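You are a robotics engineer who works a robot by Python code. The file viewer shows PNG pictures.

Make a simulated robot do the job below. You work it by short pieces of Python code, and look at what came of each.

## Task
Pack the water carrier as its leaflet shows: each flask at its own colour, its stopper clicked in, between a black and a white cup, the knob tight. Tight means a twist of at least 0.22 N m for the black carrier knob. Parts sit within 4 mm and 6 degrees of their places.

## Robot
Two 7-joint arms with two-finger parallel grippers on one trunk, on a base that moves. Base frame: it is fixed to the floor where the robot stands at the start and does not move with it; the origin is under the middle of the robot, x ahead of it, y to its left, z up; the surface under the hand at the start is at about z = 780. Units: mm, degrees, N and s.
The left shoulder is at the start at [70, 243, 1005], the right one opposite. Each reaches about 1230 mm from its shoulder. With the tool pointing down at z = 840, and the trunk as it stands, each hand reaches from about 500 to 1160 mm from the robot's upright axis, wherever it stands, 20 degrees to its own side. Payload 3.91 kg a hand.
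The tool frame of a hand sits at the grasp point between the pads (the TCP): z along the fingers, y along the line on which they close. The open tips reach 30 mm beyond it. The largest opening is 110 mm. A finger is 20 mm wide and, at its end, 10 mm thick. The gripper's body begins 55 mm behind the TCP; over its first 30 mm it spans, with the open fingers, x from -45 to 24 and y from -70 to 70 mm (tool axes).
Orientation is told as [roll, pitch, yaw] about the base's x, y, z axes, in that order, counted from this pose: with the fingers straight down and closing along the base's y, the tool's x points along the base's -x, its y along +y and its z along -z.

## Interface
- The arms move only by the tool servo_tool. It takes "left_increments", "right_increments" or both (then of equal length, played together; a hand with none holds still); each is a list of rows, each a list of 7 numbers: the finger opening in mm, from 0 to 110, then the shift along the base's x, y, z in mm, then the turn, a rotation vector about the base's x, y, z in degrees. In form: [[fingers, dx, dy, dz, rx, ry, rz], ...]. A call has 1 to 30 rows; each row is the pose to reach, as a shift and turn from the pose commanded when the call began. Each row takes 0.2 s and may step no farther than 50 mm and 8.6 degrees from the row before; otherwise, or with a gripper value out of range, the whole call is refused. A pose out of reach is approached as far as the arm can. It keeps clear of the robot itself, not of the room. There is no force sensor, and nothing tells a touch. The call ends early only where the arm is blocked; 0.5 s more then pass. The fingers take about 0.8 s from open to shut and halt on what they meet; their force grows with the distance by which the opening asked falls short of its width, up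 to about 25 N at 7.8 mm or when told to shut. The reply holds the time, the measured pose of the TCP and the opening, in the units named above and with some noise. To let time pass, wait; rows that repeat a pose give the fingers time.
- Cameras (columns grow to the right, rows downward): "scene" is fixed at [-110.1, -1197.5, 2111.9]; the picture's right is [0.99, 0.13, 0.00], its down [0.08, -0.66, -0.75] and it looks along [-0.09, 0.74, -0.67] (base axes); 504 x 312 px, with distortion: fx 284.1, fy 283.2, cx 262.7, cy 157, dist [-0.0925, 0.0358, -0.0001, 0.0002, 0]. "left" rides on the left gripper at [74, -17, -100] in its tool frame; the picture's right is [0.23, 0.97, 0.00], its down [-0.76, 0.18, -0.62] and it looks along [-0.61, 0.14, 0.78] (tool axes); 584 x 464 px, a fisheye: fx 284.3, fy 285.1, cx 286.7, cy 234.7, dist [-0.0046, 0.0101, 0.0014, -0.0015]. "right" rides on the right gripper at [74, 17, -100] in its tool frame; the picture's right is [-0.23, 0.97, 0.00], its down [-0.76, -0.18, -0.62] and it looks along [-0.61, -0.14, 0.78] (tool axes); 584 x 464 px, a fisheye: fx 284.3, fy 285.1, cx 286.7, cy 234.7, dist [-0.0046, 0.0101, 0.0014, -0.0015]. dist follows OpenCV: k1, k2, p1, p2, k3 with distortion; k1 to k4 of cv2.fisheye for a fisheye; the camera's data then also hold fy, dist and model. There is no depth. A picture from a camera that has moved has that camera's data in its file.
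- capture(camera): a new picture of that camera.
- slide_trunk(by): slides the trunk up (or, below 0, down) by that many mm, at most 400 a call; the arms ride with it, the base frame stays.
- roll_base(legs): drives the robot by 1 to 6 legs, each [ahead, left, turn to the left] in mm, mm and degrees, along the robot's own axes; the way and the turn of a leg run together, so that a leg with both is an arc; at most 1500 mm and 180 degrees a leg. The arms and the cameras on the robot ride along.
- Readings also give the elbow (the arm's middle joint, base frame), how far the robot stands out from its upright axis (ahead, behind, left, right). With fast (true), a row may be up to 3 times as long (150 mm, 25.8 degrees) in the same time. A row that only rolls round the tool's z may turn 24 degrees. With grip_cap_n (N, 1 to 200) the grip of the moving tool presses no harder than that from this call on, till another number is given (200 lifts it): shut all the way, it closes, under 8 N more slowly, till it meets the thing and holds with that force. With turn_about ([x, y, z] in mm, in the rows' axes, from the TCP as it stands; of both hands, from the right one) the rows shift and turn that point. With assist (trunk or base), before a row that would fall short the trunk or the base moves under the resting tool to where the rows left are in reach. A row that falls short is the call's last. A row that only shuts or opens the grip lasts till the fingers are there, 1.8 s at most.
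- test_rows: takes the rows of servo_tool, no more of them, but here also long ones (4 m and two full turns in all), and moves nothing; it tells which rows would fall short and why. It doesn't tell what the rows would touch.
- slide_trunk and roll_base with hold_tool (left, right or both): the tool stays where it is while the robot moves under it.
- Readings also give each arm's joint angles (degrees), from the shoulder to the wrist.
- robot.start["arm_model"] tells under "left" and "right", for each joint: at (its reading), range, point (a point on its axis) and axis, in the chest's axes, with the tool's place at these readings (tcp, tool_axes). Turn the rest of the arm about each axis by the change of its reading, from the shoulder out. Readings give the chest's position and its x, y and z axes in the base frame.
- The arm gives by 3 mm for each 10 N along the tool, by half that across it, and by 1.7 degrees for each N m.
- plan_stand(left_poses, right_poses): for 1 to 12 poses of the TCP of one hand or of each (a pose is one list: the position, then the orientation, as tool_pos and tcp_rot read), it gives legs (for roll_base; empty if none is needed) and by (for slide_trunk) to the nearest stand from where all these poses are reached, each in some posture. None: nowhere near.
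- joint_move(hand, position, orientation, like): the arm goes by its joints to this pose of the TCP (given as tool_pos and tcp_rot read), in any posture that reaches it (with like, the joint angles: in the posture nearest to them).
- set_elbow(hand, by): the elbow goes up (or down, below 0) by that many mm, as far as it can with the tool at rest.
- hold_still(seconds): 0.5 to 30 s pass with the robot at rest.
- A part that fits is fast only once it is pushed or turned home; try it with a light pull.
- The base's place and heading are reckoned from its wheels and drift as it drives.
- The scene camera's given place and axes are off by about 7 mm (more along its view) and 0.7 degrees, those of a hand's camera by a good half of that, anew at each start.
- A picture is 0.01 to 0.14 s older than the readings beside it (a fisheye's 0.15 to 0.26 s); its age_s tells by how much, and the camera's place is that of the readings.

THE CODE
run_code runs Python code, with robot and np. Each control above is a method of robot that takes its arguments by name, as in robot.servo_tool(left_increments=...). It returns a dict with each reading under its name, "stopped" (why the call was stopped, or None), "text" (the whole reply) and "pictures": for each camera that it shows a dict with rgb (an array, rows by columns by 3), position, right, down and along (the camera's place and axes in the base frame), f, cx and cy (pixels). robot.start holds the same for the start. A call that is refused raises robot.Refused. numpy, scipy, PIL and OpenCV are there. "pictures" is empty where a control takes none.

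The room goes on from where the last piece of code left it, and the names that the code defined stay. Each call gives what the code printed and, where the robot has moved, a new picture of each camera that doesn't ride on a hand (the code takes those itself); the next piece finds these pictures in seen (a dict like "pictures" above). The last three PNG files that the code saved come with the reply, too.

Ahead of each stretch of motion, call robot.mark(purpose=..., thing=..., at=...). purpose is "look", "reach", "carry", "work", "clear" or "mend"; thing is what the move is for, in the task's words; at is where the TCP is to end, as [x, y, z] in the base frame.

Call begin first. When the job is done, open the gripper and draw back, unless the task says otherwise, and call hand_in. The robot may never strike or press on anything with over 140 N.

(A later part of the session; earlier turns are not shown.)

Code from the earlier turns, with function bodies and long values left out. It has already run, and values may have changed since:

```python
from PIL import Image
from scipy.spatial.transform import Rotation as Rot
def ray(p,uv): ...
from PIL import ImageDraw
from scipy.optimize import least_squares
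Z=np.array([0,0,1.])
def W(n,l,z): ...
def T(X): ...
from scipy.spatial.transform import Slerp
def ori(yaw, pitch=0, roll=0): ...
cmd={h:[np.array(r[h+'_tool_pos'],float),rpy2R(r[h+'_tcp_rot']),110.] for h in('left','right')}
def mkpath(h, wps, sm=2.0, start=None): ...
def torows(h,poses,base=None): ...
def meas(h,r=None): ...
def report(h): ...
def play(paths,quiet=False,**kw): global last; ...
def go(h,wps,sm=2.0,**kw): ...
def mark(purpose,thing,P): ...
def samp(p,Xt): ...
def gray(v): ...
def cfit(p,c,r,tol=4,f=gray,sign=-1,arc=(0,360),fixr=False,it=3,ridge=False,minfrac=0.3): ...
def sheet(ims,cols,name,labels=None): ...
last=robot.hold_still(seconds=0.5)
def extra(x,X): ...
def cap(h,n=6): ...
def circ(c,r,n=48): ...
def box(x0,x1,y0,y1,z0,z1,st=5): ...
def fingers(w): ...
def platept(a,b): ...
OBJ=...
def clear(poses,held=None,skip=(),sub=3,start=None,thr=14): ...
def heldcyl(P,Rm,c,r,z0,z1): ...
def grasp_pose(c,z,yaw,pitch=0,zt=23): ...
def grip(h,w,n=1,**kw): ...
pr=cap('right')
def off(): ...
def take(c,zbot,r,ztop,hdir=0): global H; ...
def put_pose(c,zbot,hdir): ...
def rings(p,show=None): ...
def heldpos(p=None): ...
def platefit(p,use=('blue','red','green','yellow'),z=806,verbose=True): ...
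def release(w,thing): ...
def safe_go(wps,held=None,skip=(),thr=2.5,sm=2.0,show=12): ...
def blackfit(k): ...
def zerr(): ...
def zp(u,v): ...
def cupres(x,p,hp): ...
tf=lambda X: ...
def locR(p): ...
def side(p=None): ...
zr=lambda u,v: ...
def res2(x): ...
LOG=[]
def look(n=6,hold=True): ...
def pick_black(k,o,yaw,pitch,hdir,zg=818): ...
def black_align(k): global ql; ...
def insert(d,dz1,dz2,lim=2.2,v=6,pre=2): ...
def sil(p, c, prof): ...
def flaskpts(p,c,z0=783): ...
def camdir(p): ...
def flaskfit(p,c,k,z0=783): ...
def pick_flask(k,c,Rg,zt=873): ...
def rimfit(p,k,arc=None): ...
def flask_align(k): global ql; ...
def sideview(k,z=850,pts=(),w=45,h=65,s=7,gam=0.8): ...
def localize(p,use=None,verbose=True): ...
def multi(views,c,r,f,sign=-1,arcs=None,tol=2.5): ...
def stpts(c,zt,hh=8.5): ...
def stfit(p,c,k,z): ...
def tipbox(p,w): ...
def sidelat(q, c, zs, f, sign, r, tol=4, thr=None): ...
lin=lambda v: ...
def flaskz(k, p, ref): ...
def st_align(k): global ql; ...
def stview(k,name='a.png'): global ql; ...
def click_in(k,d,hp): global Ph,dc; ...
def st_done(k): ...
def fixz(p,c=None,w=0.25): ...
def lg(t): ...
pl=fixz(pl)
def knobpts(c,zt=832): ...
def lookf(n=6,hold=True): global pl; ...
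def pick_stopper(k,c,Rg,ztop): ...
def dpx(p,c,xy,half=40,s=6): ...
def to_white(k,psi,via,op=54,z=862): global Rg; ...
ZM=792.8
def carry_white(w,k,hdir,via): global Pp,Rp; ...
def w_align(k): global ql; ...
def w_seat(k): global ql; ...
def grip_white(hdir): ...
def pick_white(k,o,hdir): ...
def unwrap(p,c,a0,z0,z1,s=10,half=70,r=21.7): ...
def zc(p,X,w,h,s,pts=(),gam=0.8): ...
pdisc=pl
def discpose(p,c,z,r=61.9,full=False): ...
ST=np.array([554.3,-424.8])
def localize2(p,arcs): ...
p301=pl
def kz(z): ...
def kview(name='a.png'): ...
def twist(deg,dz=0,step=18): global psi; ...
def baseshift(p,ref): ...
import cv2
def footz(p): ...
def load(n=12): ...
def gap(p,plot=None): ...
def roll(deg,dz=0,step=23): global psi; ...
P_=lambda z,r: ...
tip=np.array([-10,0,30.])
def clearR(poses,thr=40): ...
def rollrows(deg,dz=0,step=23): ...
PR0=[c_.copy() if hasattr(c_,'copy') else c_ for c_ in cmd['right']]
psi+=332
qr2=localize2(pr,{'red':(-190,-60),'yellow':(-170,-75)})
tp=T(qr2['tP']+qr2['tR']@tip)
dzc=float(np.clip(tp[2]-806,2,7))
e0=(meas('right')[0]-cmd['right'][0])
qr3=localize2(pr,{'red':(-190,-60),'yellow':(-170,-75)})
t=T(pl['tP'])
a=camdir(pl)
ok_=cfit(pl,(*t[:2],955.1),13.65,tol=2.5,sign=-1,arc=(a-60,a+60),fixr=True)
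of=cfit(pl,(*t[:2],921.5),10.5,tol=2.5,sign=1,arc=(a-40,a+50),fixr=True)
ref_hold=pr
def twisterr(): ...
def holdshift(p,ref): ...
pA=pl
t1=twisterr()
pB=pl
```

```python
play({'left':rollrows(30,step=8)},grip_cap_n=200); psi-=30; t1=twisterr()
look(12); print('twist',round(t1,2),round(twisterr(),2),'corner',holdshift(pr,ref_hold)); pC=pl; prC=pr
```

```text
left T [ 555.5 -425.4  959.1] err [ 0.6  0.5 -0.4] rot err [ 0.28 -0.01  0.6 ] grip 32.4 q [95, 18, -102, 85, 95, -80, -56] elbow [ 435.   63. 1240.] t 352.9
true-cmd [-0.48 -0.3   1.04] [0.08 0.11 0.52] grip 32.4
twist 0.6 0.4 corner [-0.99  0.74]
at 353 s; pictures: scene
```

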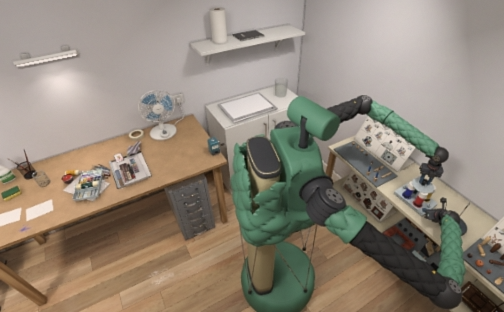

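```python
print(pC['age_s'],last['clock'])
mark('clear','black carrier knob',cmd['left'][0]+45*Z)
grip('left',44)
look(12); report('left'); pD=pl; prD=pr
def camrot(p1,p2):
    g1=cv2.cvtColor(p1['rgb'],cv2.COLOR_RGB2GRAY); g2=cv2.cvtColor(p2['rgb'],cv2.COLOR_RGB2GRAY)
    m=np.zeros_like(g1); cv2.circle(m,(287,235),285,255,-1); m[245:,:]=0; m[140:,160:400]=0
    f=cv2.goodFeaturesToTrack(g1,300,0.01,6,mask=m); f2,st,er=cv2.calcOpticalFlowPyrLK(g1,g2,f,None,winSize=(15,15),maxLevel=2)
    a=f[st[:,0]==1,0].astype(float); b=f2[st[:,0]==1,0].astype(float)
    A=ray(p1,a); B=ray(p1,b); o=p1['position']; X=T(o+A*((795-o[2])/A[:,2])[:,None])
    ontab=(X[:,0]>440)&(X[:,0]<845); Xw=o+A*((np.where(ontab,795,0)-o[2])/A[:,2])[:,None]
    good=(A[:,2]<-0.2)&(np.hypot(X[:,0]-ST[0],X[:,1]-ST[1])>135)
    def res(x):
        V=Rot.from_rotvec(x[:3],degrees=True).inv().apply(Xw[good]-o-x[3:]); V/=np.linalg.norm(V,axis=1)[:,None]
        return np.r_[((V-B[good]/np.linalg.norm(B[good],axis=1)[:,None])*284).ravel(),x[3:]*0.05]
    s=least_squares(res,np.zeros(6),loss='cauchy',f_scale=0.15); return T(s.x[:3]).round(2),T(s.x[3:]).round(2),int(good.sum()),np.median(np.abs(s.fun)).round(3)
print(camrot(pC,pD))
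sheet([Image.fromarray(pC['rgb']).resize((934,742)),Image.fromarray(pD['rgb']).resize((934,742))],2,'a.png')
```

```text
0.25 353.4
grip 43.4
true-cmd [-1.06 -0.21  0.55] [0.21 0.05 0.01] grip 43.4
left T [ 555.3 -426.   959.3] err [ 0.4 -0.1 -0.2] rot err [ 0.28 -0.02 -0.1 ] grip 43.4 q [95, 18, -102, 85, 95, -80, -57] elbow [ 435.   59. 1237.] t 354.4
(array([ 0.09, -0.02, -0.47]), array([ 0.61, -0.06,  0.68]), 105, np.float64(0.149))
at 354 s; pictures: scene, a.png
```

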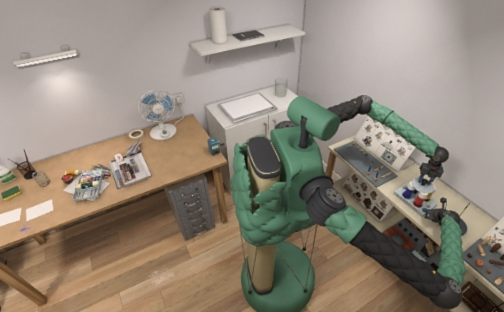

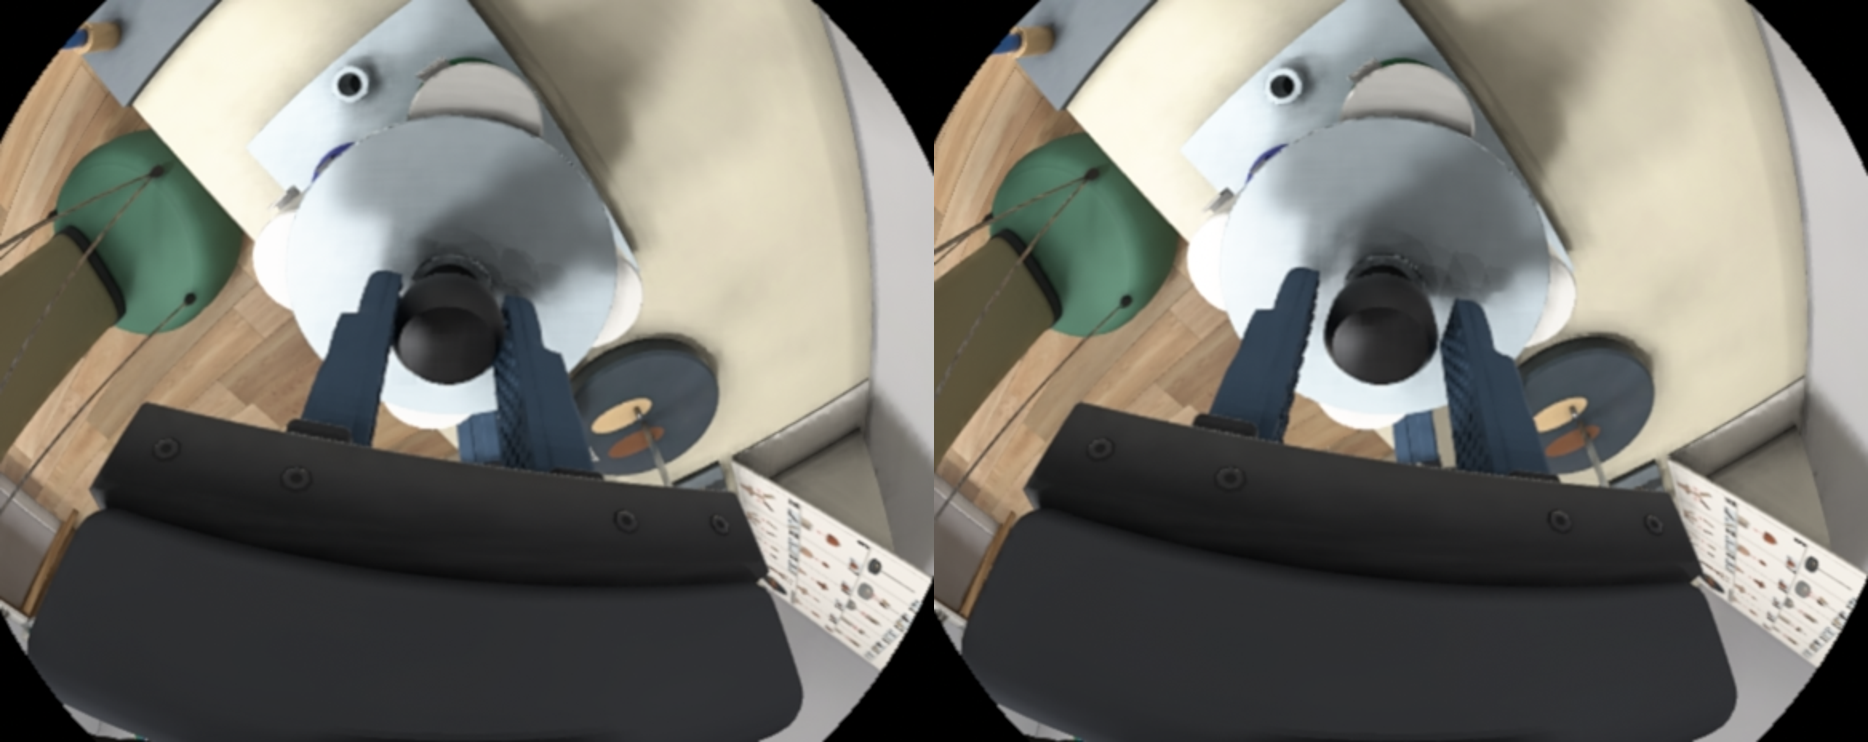

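```python
B={'b1':np.array([452.7,-185.9]),'b2':np.array([453.8,-120.8])}
def prof(p,c,z0=785,z1=925,s=6,half=18,gam=0.7):
    o=T(p['position']); v=np.array(c[:2])-o[:2]; v/=np.linalg.norm(v); u=np.array([v[1],-v[0]])
    t=np.arange(-half,half,1/s); zs=np.arange(z1,z0,-1/s)
    X=np.stack([np.broadcast_to(c[0]+t*u[0],(len(zs),len(t))),np.broadcast_to(c[1]+t*u[1],(len(zs),len(t))),np.broadcast_to(zs[:,None],(len(zs),len(t)))],-1)
    im=Image.fromarray((255*(np.clip(samp(p,X),0,255)/255)**gam).astype('uint8')); d=ImageDraw.Draw(im)
    for z in range(int(np.ceil(z0/10)*10),int(z1),10): d.line([(0,(z1-z)*s),(12,(z1-z)*s)],fill=(255,0,0)); d.text((14,(z1-z)*s-5),str(z),fill=(255,0,0))
    for z in range(int(z0),int(z1),4): d.point([(half*s,(z1-z)*s)],fill=(255,0,255))
    return im
ims=[];lab=[]
for nm,p in (('disc',pdisc),('side',side(LOG[13]['r'])),('57',LOG[57]['l']),('39',LOG[39]['l'])):
    for k in B: ims.append(prof(p,B[k])); lab.append(nm+' '+k)
sheet(ims,8,'a.png',lab)
```

```text
at 354 s; pictures: a.png
```

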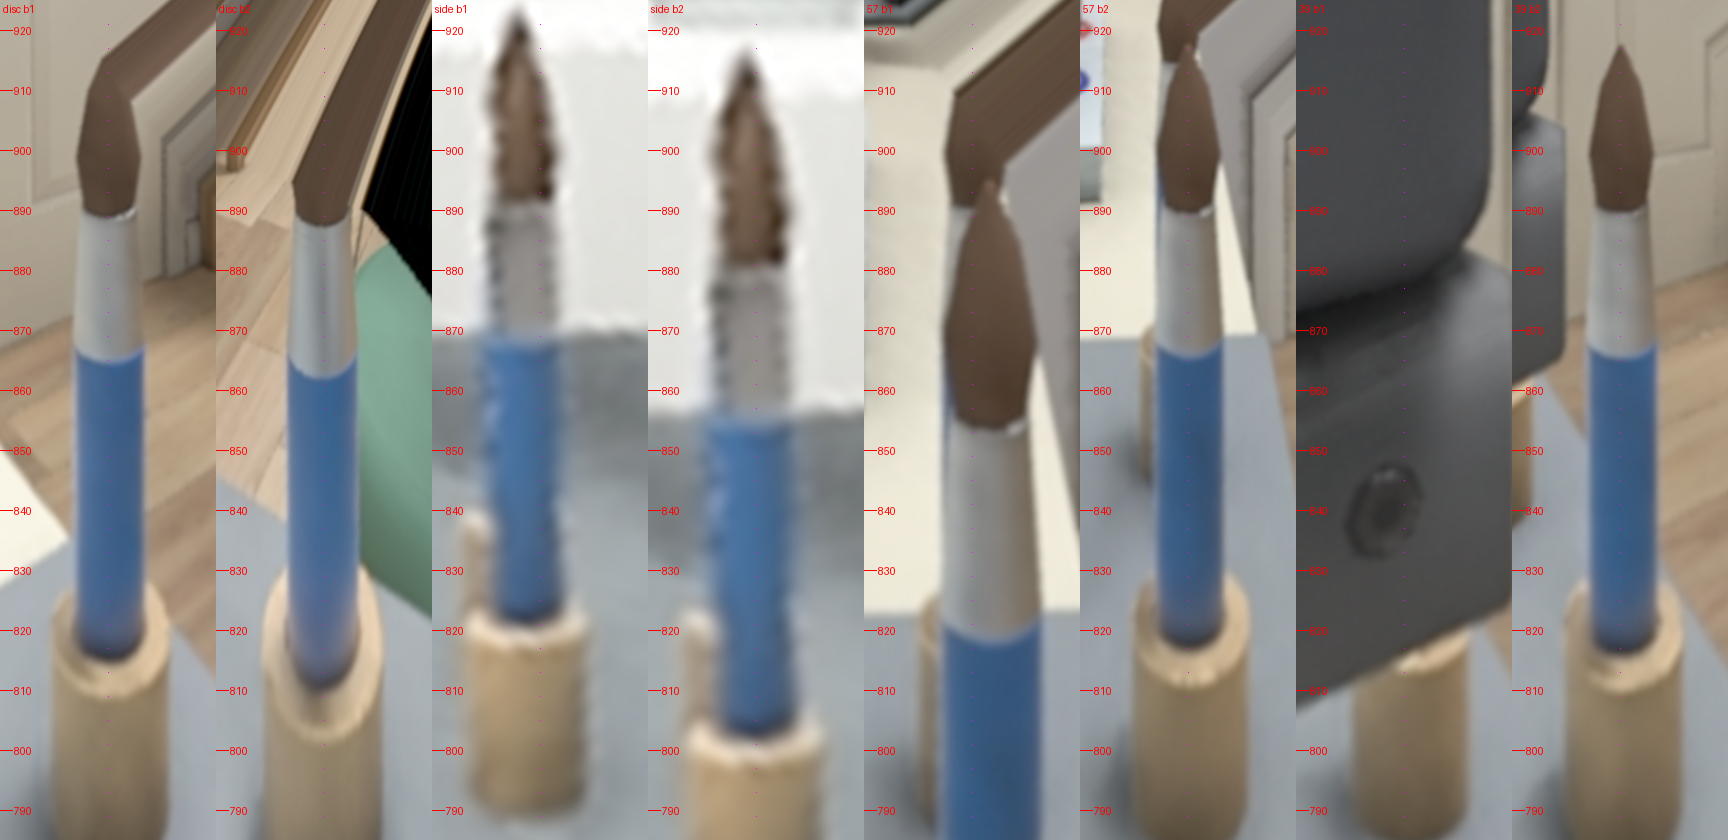

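```python
OBJ['knobon']=[*ST,17.3,954.5,919]; OBJ['h1'][3]=821.5; OBJ['h2'][3]=821.5; OBJ['b1'][3]=918.5; OBJ['b2'][3]=918.5
mark('clear','base plate of the carrier',PR0[0])
go('right',[(cmd['right'][0]+W(-1,-2,14),None,None,6)],0.5)
P0=cmd['left'][0].copy(); Rg=ori(-88); Ph=W(*B['b1'],958); sl=Slerp([0,1],Rot.from_matrix([cmd['left'][1],Rg]))
psL=mkpath('left',[(P0+W(0,0,42),None,None,24),(W(530,-370,1003),sl(0.3).as_matrix(),40),(W(462,-215,985),sl(0.95).as_matrix(),28,40),(Ph+W(0,0,12),Rg,28,30),(Ph,Rg,28,14)],1.6)
psR=mkpath('right',[(cmd['right'][0]+W(-14,-30,30),Slerp([0,1],Rot.from_matrix([cmd['right'][1],PR0[1]]))(0.15).as_matrix(),10,18),(PR0[0],PR0[1],110,18)],2.0)
cl=clear(psL); print(len(psL),len(psR),cl,clearR(psR,20))
assert min(v[0] for v in cl.values())>2.5
mark('reach','brush',W(*B['b1'],874))
play({'left':psL,'right':psR})
lookf(8)
sheet([Image.fromarray(pl['rgb']).resize((934,742)),zc(pr,(*ST,880),110,85,4,(),0.8)],2,'a.png')
```

```text
right T [ 493.9 -536.8  842. ] err [-2.1 -1.3  2.4] rot err [0.03 0.06 0.08] grip 0.2 q [67, 52, -83, 97, -66, 43, -56] elbow [ -20. -878. 1065.] t 355.5
12 10 {('fing', 'boss'): (13.6, 0), ('fing', 'knobon'): (3.5, 0), ('fing', 'b1'): (12.4, 11)} {('fing', 'hr'): (19.0, 0), ('fing', 'z806'): (9.9, 0)}
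left T [ 454.4 -185.1  959. ] err [1.7 0.8 1. ] rot err [ 0.3   0.01 -0.1 ] grip 28.3 q [100, 45, -107, 117, 91, -78, -2] elbow [ 375.  305. 1261.] t 358.3
right T [ 446.7 -650.8  900.5] err [-2.3 -0.8  0.5] rot err [ 0.11  0.22 -0.01] grip 109.9 q [45, 59, -57, 92, -24, 53, -94] elbow [-130. -889.  996.] t 358.3
true-cmd [-0.45 -0.31  2.45] [ 0.16  0.15 -0.2 ] grip 28.3
at 359 s; pictures: scene, a.png
```

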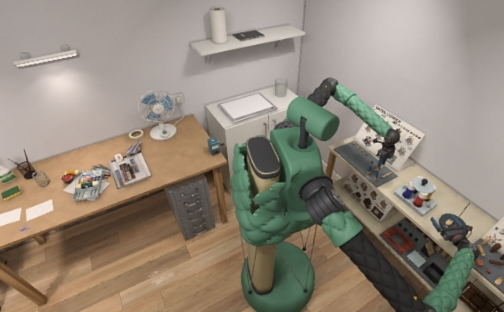

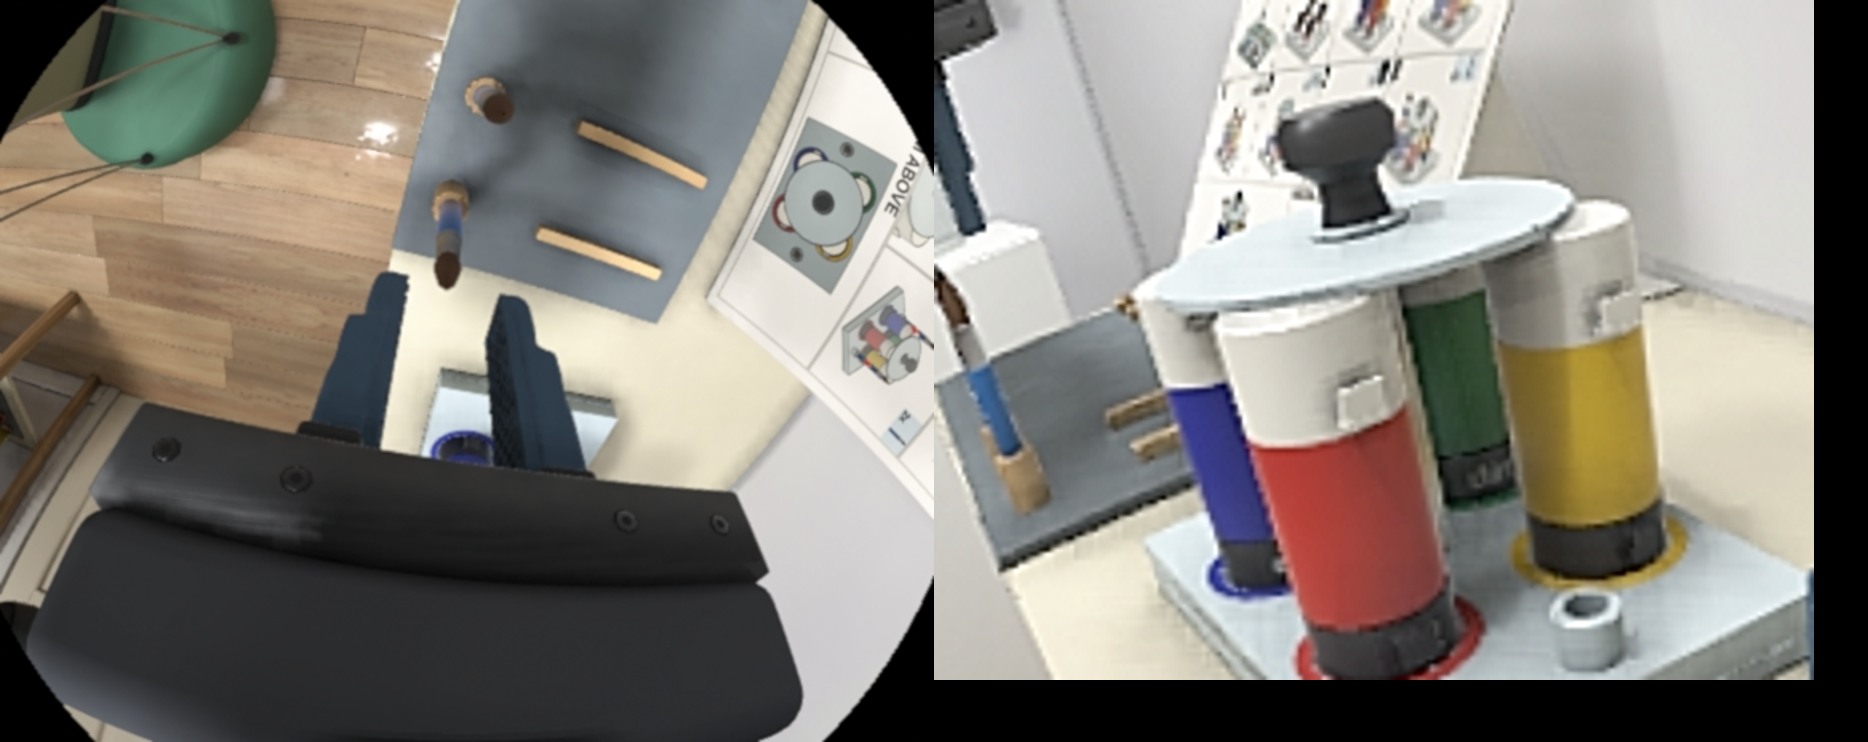

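```python
blue=lambda v: v[...,2]-0.5*(v[...,0]+v[...,1])
def brushfit(p,c,zs=(835,845,855),zf=868.):
    res,u=sidelat(p,c,np.array(zs,float),blue,1,5.6,tol=4); off_=np.array([r_[1] for r_ in res])
    cc=np.array(c[:2])+u*off_.mean(); a=camdir(p)
    o=cfit(p,(*cc,zf),5.6,tol=2.5,f=blue,sign=1,arc=(a-50,a+55),fixr=True)
    print('lat',[tuple(map(float,r_)) for r_ in res],u.round(2),'cc',cc.round(2),'ferrule',o and (o['c'].round(2),o['mad'].round(2)))
    return cc,o
cc,o=brushfit(pl,B['b1']); print(T(pl['tP']))
wood=lambda v: v[...,0]-v[...,2]
a=camdir(pl); oh=cfit(pl,(*cc,ZM+0.2),10,tol=2.5,f=wood,sign=-1,arc=(a-70,a+75),fixr=True); print('holder foot',oh['c'],oh['mad'])
oh2=cfit(pl,(*B['b2'],821.5),10,tol=2.5,f=wood,sign=-1,fixr=True); print('holder2',oh2['c'],oh2['mad'])
sheet([zc(pl,(*cc,860),30,45,10,circ([*cc,868],5.6,16)+circ([*cc,821.5],10,24)+circ([*cc,ZM],10,24)+circ([*cc,918],0.1,2),0.7),prof(pl,cc)],2,'a.png')
```

```text
lat [(835.0, 2.1, 5.8), (845.0, 2.05, 5.85), (855.0, -2.05, 2.05)] [-0.98 -0.22] cc [ 452.02 -186.05] ferrule (array([ 450.34, -185.91,  868.  ]), np.float64(0.11))
[ 452.24968373 -186.20740969  959.28731044]
holder foot [ 449.99118758 -185.84569664  793.        ] 0.11374268629972129
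holder2 [ 451.420825   -120.60156979  821.5       ] 0.10664446379754011
at 359 s; pictures: a.png
```

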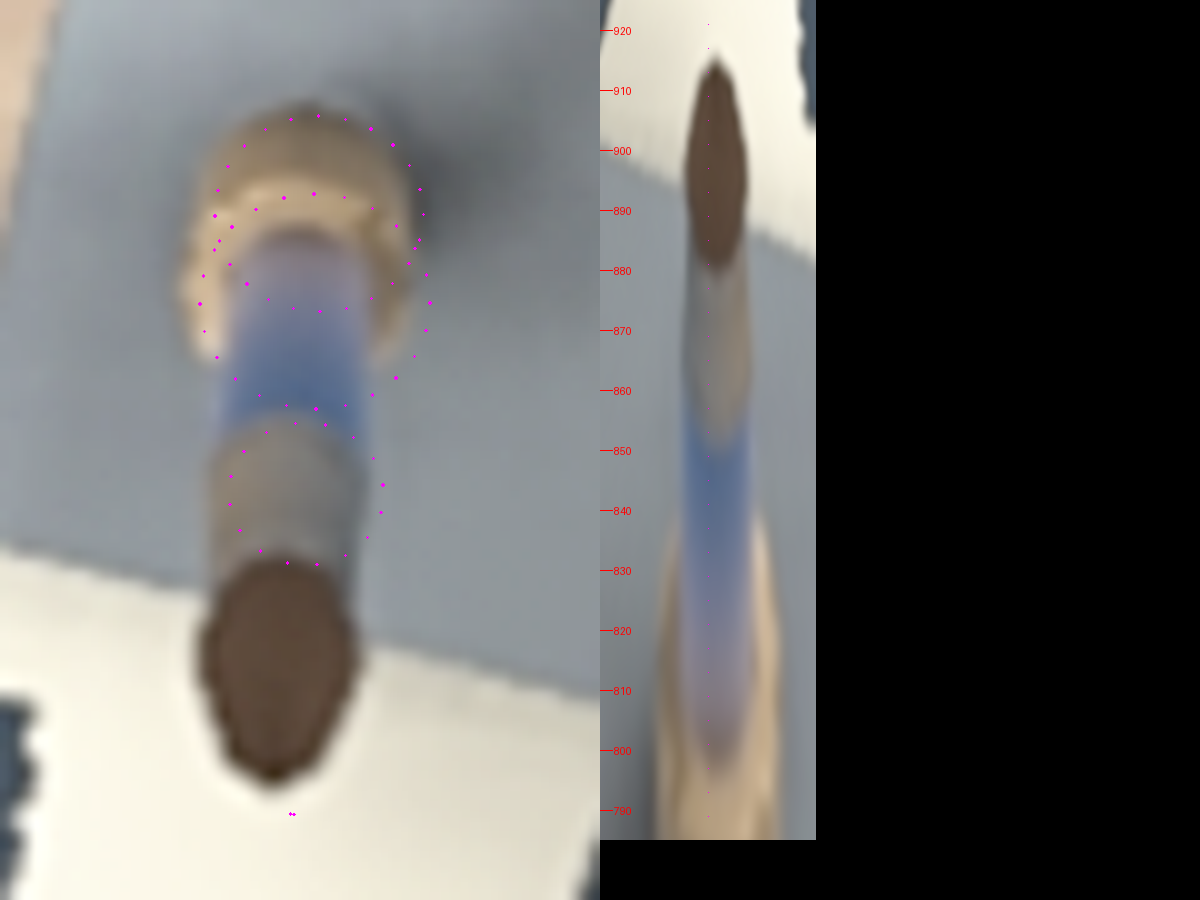

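```python
def pick_brush(c):
    d=off(); d[2]=0; Pg=W(*c,873.5)-d+0.5*Rg[:,1]
    go('left',[(Pg+70*Z,Rg,None,16),(Pg+12*Z,Rg,None,30),(Pg,Rg,None,12)],1.0)
    if zerr()>2.5: raise RuntimeError('blocked')
    grip('left',0); lookf(8); t=T(pl['tP'])
    cc,o=brushfit(pl,t[:2],zs=(828,834,840)); print('tool',t)
    take(o['c'][:2],793,5.7,918,0)
    a=camdir(pl); oh=cfit(pl,(*cc,821.5),10,tol=2.5,f=gray,sign=-1,arc=(a-70,a+75),fixr=True); print('holder top',oh['c'],oh['mad'])
    zc(pl,(*t[:2],855),45,85,6,circ([*o['c'][:2],868],5.6,16)+circ([*o['c'][:2],821.5],10,24)+circ([*o['c'][:2],821.5],5.6,16)+circ([*o['c'][:2],891],4.3,16),0.7).save('a.png')
    return o['c'][:2]
cc=pick_brush(np.array([450.4,-185.9]))
```

```text
left T [ 450.8 -186.3  874.1] err [-0.5 -0.7  0.6] rot err [ 0.4   0.01 -0.1 ] grip 28.3 q [94, 44, -110, 116, 85, -74, 0] elbow [ 387.  296. 1215.] t 360.0
grip 10.8
true-cmd [-0.59  0.38  1.25] [ 0.29 -0.05  0.  ] grip 10.8
lat [(828.0, -0.9, 4.7), (834.0, -2.5, 2.9), (840.0, -1.3, 3.0)] [-0.98 -0.22] cc [ 452.29 -184.86] ferrule (array([ 450.22, -184.75,  868.  ]), np.float64(0.1))
tool [ 450.76463219 -185.1961755   874.48856259]
in hand [ 0.27 -0.57 81.49]
holder top [ 452.46418785 -183.99124673  821.5       ] 0.2618677701230725
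at 361 s; pictures: scene, a.png
```

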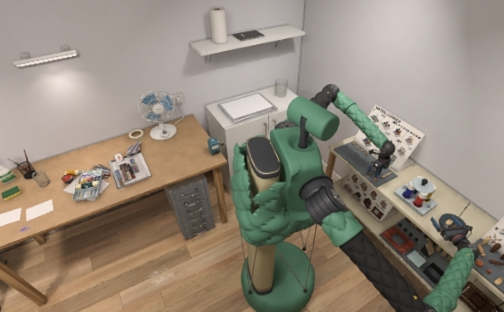

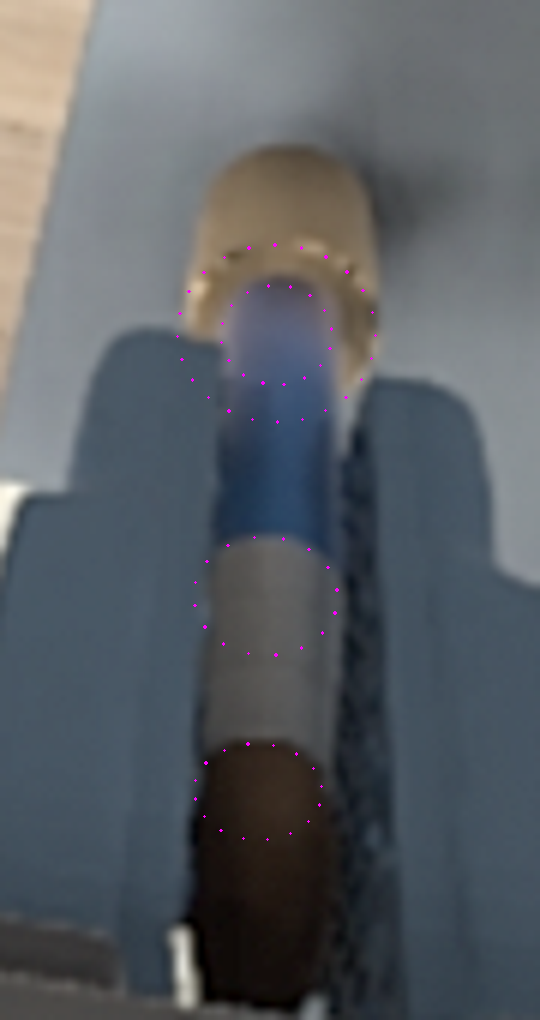

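```python
SL=np.array([551.7,-337.2]); SR=np.array([557.7,-513.4])
del OBJ['b1']
P0=cmd['left'][0].copy(); Rp=ori(-88); Pp=W(*SL,827)-Rp@H['p']-W(0.3,0.5,0.8)
mark('carry','brush',Pp-30*Z)
safe_go([(P0+W(0,0,14),None,None,10),(P0+W(0,0,46),None,None,18),(W(505,-262,935),Rp,None,40),(Pp+W(-3,6,16),Rp,None,34),(Pp,Rp,None,10)],H['cyl'],sm=1.6,skip=('h1',))
lookf(10); ql=localize2(pl,{'blue':(60,190),'green':(-10,120)}); hp=heldpos(ql); print('held',hp)
os_=cfit(ql,(*SL,821),6.5,tol=2.5,sign=1,arc=(10,170)); print(os_['c'],os_['r'],os_['mad'])
sheet([Image.fromarray(pl['rgb']).resize((934,742)),zc(ql,(*SL,826),35,35,12,circ(hp,5.6,20)+circ([*SL,821],6.5,20)+circ([*SL,821],10,24),0.8)],2,'a.png')
```

```text
12 rows {('held', 'sockL'): (5.2, 11)}
left T [ 551.9 -337.4  907.9] err [-0.   0.5  0.2] rot err [ 0.1 -0.1 -0.2] grip 10.8 q [94, 27, -105, 93, 92, -76, -7] elbow [ 428.  142. 1222.] t 364.0
true-cmd [-0.49  0.88  1.4 ] [-0.03 -0.13 -0.1 ] grip 10.8
 localize [('b', 23), ('g', 23)] [-0.79 -0.99  0.49] [-0.02  0.05  0.19] mad 0.15 tool-cmd [-1.13 -0.09  1.53]
held [ 550.29167897 -337.84580891  827.72511244]
[ 551.4063078  -338.05259178  821.        ] 6.742095824618325 0.05033708949233917
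at 365 s; pictures: scene, a.png
```

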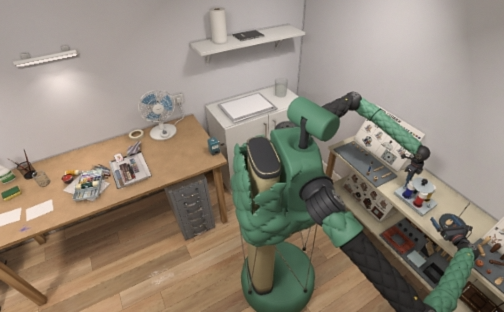

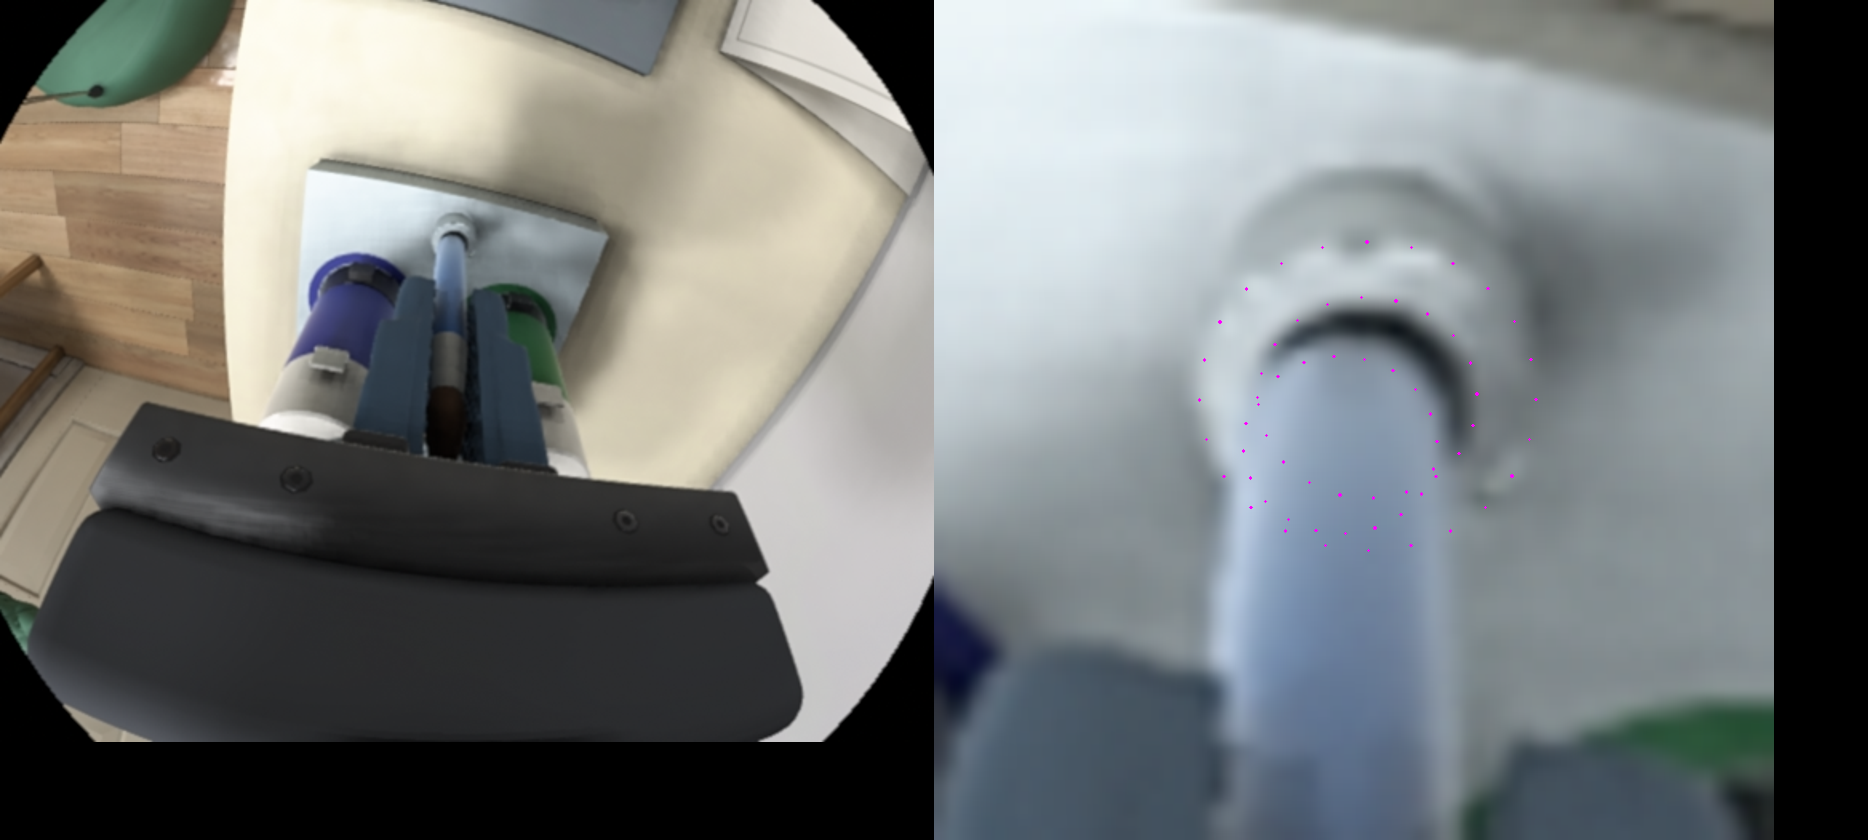

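```python
ims=[];lab=[]
for nm,p,c in (('pC',pD,SL),('pB',pB,SL),('pA',pA,SL),('60',LOG[60]['l'],SL),('301',p301,SR),('64',LOG[64]['l'],SR),('hold',prD,SR),('19',LOG[19]['l'],SR)):
    o=cfit(p,(*c,821),6.5,tol=3.5,sign=1,fixr=True)
    ims.append(zc(p,(*o['c'][:2],818),14,14,16,circ([*o['c'][:2],821],6.5,24)+circ([*o['c'][:2],806],6.5,12)+circ([*o['c'][:2],796],6.5,36),0.55)); lab.append(nm)
sheet(ims,4,'a.png',lab)
```

```text
at 365 s; pictures: a.png
```

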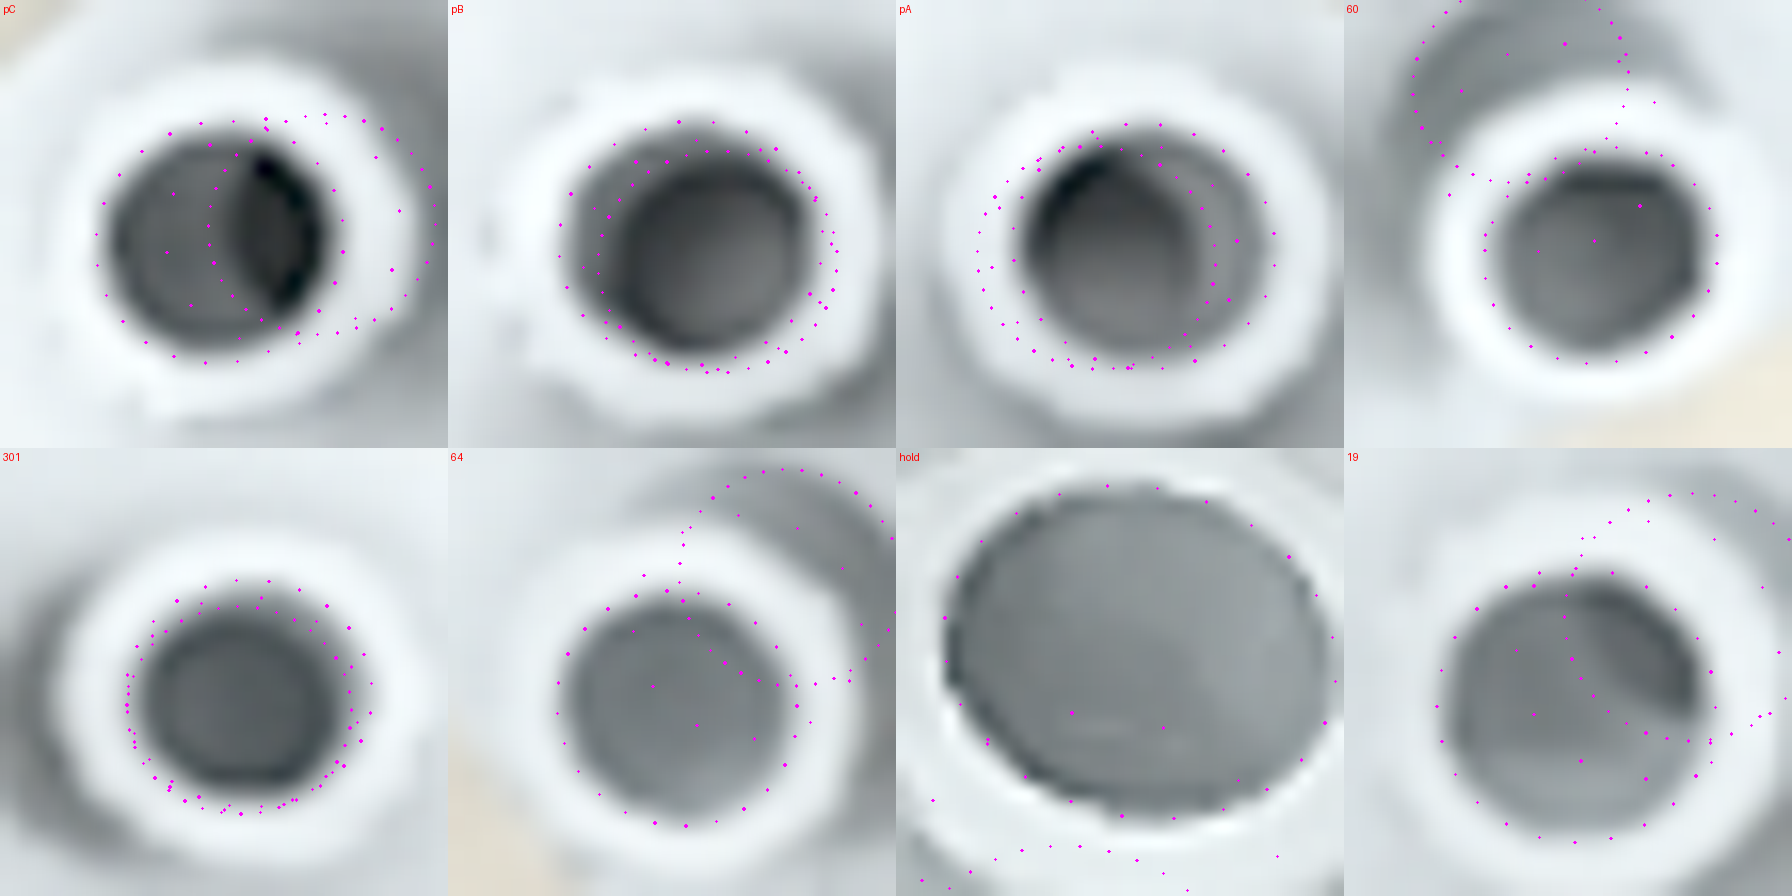

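```python
insert([1.1,-0.8],10.5,31.5,v=6,pre=1.5,lim=2.4)
print('zerr',zerr())
look(8); ql=localize2(pl,{'blue':(60,190),'green':(-10,120)}); hp=heldpos(ql); print('held',hp)
zc(ql,(*SL,840),45,60,8,circ([*hp[:2],821],5.6,20)+circ([*SL,821],10,24)+circ(hp+[0,0,75],5.6,20),0.8).save('a.png')
```

```text
left T [ 553.7 -337.2  897.9] err [0.6 1.5 0.7] rot err [ 0.2   0.01 -0.1 ] grip 10.8 q [94, 26, -106, 93, 92, -75, -7] elbow [ 430.  135. 1221.] t 365.5
left T [ 553.  -338.8  877.1] err [-0.  -0.   0.9] rot err [ 0.4  -0.09 -0.  ] grip 10.8 q [92, 26, -107, 92, 91, -74, -7] elbow [ 433.  136. 1207.] t 366.6
zerr 0.9108296746347833
true-cmd [-0.65 -1.04  1.87] [ 0.21 -0.09 -0.09] grip 10.8
 localize [('b', 20), ('g', 23)] [-0.55  0.82 -0.1 ] [0.01 0.08 0.28] mad 0.12 tool-cmd [-0.98 -0.11  1.73]
held [ 551.53534018 -338.29525458  796.42889741]
at 367 s; pictures: scene, a.png
```

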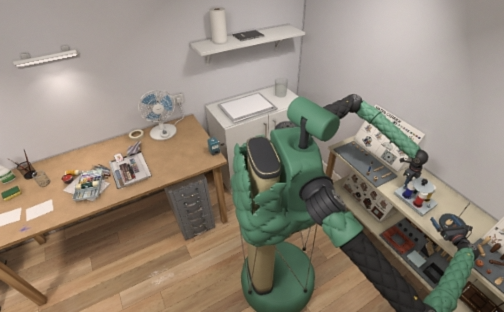

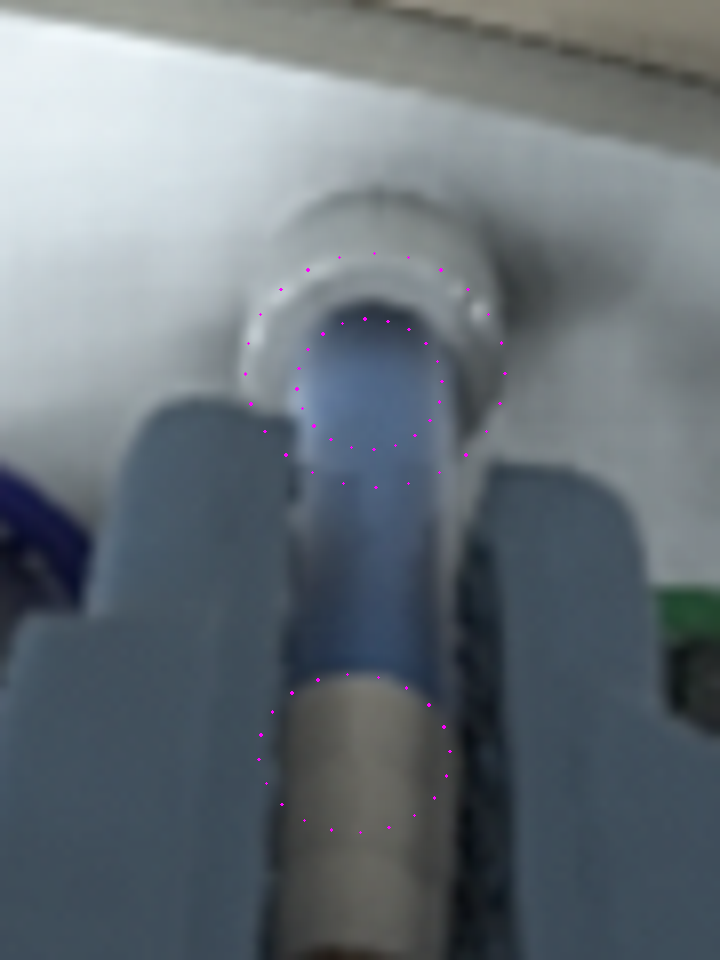

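```python
go('left',[(cmd['left'][0]-4.5*Z,None,None,4)],0.6); print('zerr',zerr())
look(8); ql=localize2(pl,{'blue':(60,190),'green':(-10,120)}); hp=heldpos(ql); print('held',hp)
zc(ql,(*SL,840),45,60,8,circ([*hp[:2],821],5.6,20)+circ([*SL,821],10,24)+circ(hp+[0,0,75],5.6,20),0.8).save('a.png')
```

```text
left T [ 554.  -337.6  874.5] err [0.9 1.2 2.8] rot err [ 0.4  -0.09 -0.1 ] grip 10.8 q [92, 26, -107, 92, 91, -74, -7] elbow [ 430.  133. 1213.] t 367.6
zerr 2.8108296746347605
true-cmd [ 0.05 -1.94  4.59] [ 0.22 -0.15 -0.05] grip 10.8
 localize [('b', 20), ('g', 23)] [-1.34  1.79  0.19] [0.02 0.08 0.19] mad 0.15 tool-cmd [-1.17 -0.06  4.73]
held [ 551.43612868 -338.22857379  794.92642209]
at 368 s; pictures: scene, a.png
```

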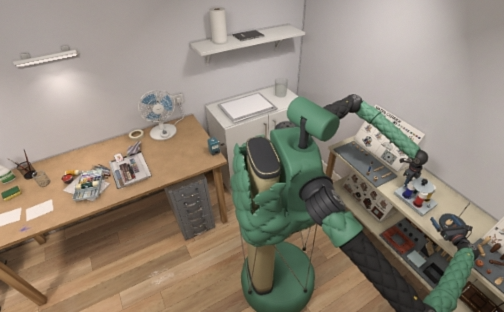

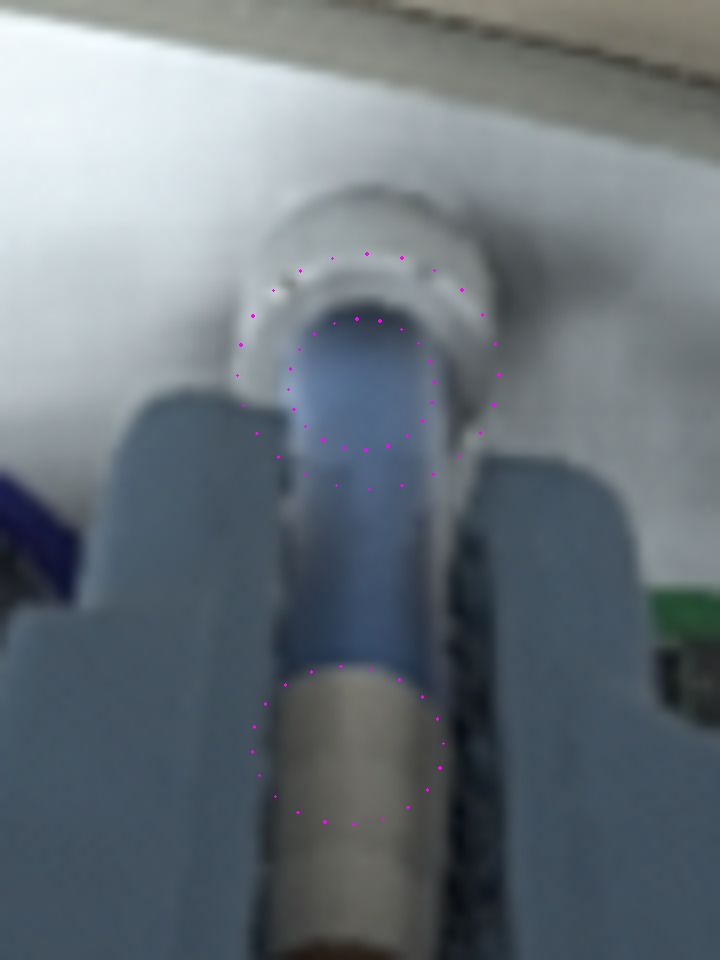

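```python
release(28,'brush'); OBJ['bL']=[551.5,-338,5.7,921]
B['b2']=np.array([452.0,-120.8])
P0=cmd['left'][0].copy(); Rg=ori(-4); Ph=W(*B['b2'],958); sl=Slerp([0,1],Rot.from_matrix([cmd['left'][1],Rg]))
mark('reach','brush',W(*B['b2'],874))
safe_go([(P0+W(0,0,20),None,None,18),(P0+W(0,0,98),None,None,34),(W(505,-240,985),sl(0.5).as_matrix(),28),(Ph+W(0,-4,14),Rg,28,40),(Ph,Rg,28,14)],sm=1.6)
lookf(8); cc,o=brushfit(pl,B['b2'],zs=(832,838,844)); print(T(pl['tP']))
a=camdir(pl); oh=cfit(pl,(*cc,ZM+0.2),10,tol=2.5,f=wood,sign=-1,arc=(a-70,a+75),fixr=True); print('holder foot',oh['c'],oh['mad'])
sheet([Image.fromarray(pl['rgb']).resize((934,742)),zc(pl,(*cc,860),30,42,9,circ([*cc,868],5.6,16)+circ([*cc,821.5],10,24)+circ([*cc,ZM],10,24),0.7)],2,'a.png')
```

```text
grip 27.8
16 rows {('body', 'bL'): (7.7, 0), ('fing', 'bL'): (6.8, 2)}
left T [ 451.6 -121.4  958.1] err [-0.4 -0.6  0.1] rot err [-0.1   0.01 -0.1 ] grip 27.8 q [102, 52, -110, 120, 91, -77, 79] elbow [ 344.  361. 1261.] t 373.6
true-cmd [ 0.83 -1.78  0.41] [-0.1  -0.1  -0.03] grip 27.8
lat [(832.0, 1.95, 5.55), (838.0, 1.85, 5.15), (844.0, 1.7, 5.2)] [ 0.13 -0.99] cc [ 452.24 -122.62] ferrule (array([ 453.37, -122.22,  868.  ]), np.float64(0.09))
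[ 452.8349536  -122.58046333  958.77640908]
holder foot [ 453.03811936 -122.7408867   793.        ] 0.10054447078508488
at 374 s; pictures: scene, a.png
```

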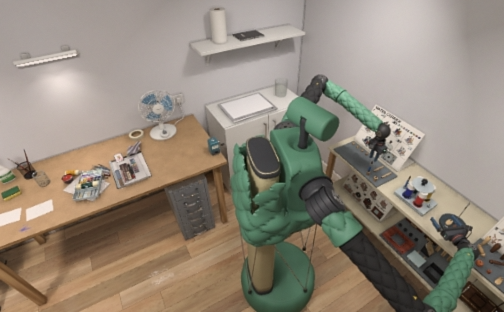

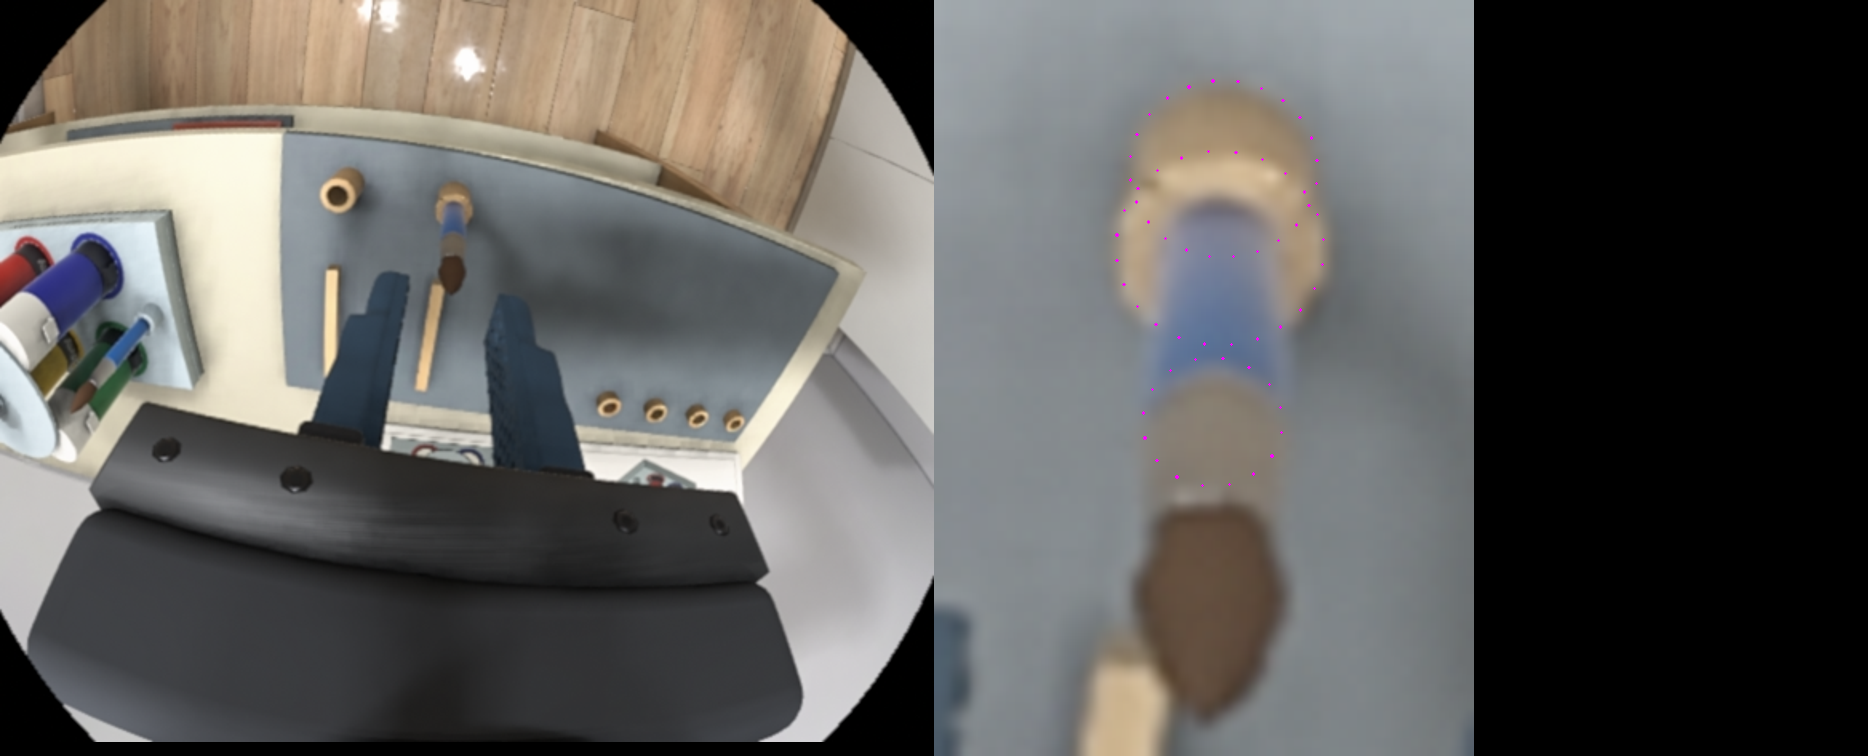

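```python
cc=pick_brush(np.array([453.3,-122.4]))
del OBJ['b2']
OBJ['hr']=[517.6,-488,7,895]; OBJ['hy']=[595.3,-485,7,895]
P0=cmd['left'][0].copy(); Rp=ori(78); Pp=W(*SR,827)-Rp@H['p']-W(-1.0,0.4,0.8); sl=Slerp([0,1],Rot.from_matrix([cmd['left'][1],Rp]))
wps=[(P0+W(0,0,14),None,None,10),(P0+W(0,0,48),None,None,18),(W(445,-230,940),sl(0.25).as_matrix(),None,44),(W(440,-440,945),sl(0.8).as_matrix(),None,44),(W(470,-525,940),sl(0.97).as_matrix(),None,40),(Pp+W(-22,-14,22),Rp,None,34),(Pp+W(0,0,12),Rp,None,24),(Pp,Rp,None,10)]
ps=mkpath('left',wps,1.6); print(len(ps),clear(ps+[[Pp-32*Z,Rp,0]],H['cyl'],skip=('h2','sockR'),thr=30))
print(robot.test_rows(left_increments=torows('left',ps+[[Pp-34*Z,Rp,0]]))['text'][:400])
```

```text
left T [ 452.1 -120.9  871.9] err [-0.4 -0.7 -1.6] rot err [-0.1   0.01 -0.1 ] grip 27.8 q [95, 50, -113, 118, 84, -72, 80] elbow [ 351.  351. 1228.] t 375.6
grip 10.9
true-cmd [ 0.32 -0.1  -0.83] [ 0.03 -0.13 -0.08] grip 10.9
lat [(828.0, -0.7, 4.6), (834.0, -0.2, 4.7), (840.0, 0.1, 4.4)] [ 0.11 -0.99] cc [ 452.79 -119.95] ferrule (array([ 453.76, -120.66,  868.  ]), np.float64(0.01))
tool [ 452.82196722 -120.21670682  873.96871634]
in hand [-0.87 -0.4  80.97]
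holder top [ 452.50846759 -120.67818684  821.5       ] 0.10943821175423807
20 {('held', 'h1'): (27.2, 5), ('fing', 'Wr'): (16.9, 18), ('fing', 'hr'): (14.5, 20), ('held', 'hr'): (24.9, 16), ('fing', 'Fr'): (17.0, 20), ('fing', 'disc'): (14.0, 18), ('held', 'disc'): (21.3, 20), ('fing', 'Sr'): (27.9, 18), ('fing', 'Wy'): (25.7, 20), ('fing', 'hy'): (19.2, 20), ('fing', 'Fy'): (25.8, 20), ('body', 'knobon'): (22.5, 20), ('body', 'Wy'): (17.9, 20), ('body', 'Wr'): (17.9, 20), ('body', 'disc'): (14.2, 20), ('body', 'Sy'): (22.3, 20), ('body', 'Sr'): (22.2, 20), ('body', 'boss'): (29.1, 20)}
every row is in reach
at 377 s; pictures: scene, a.png
```

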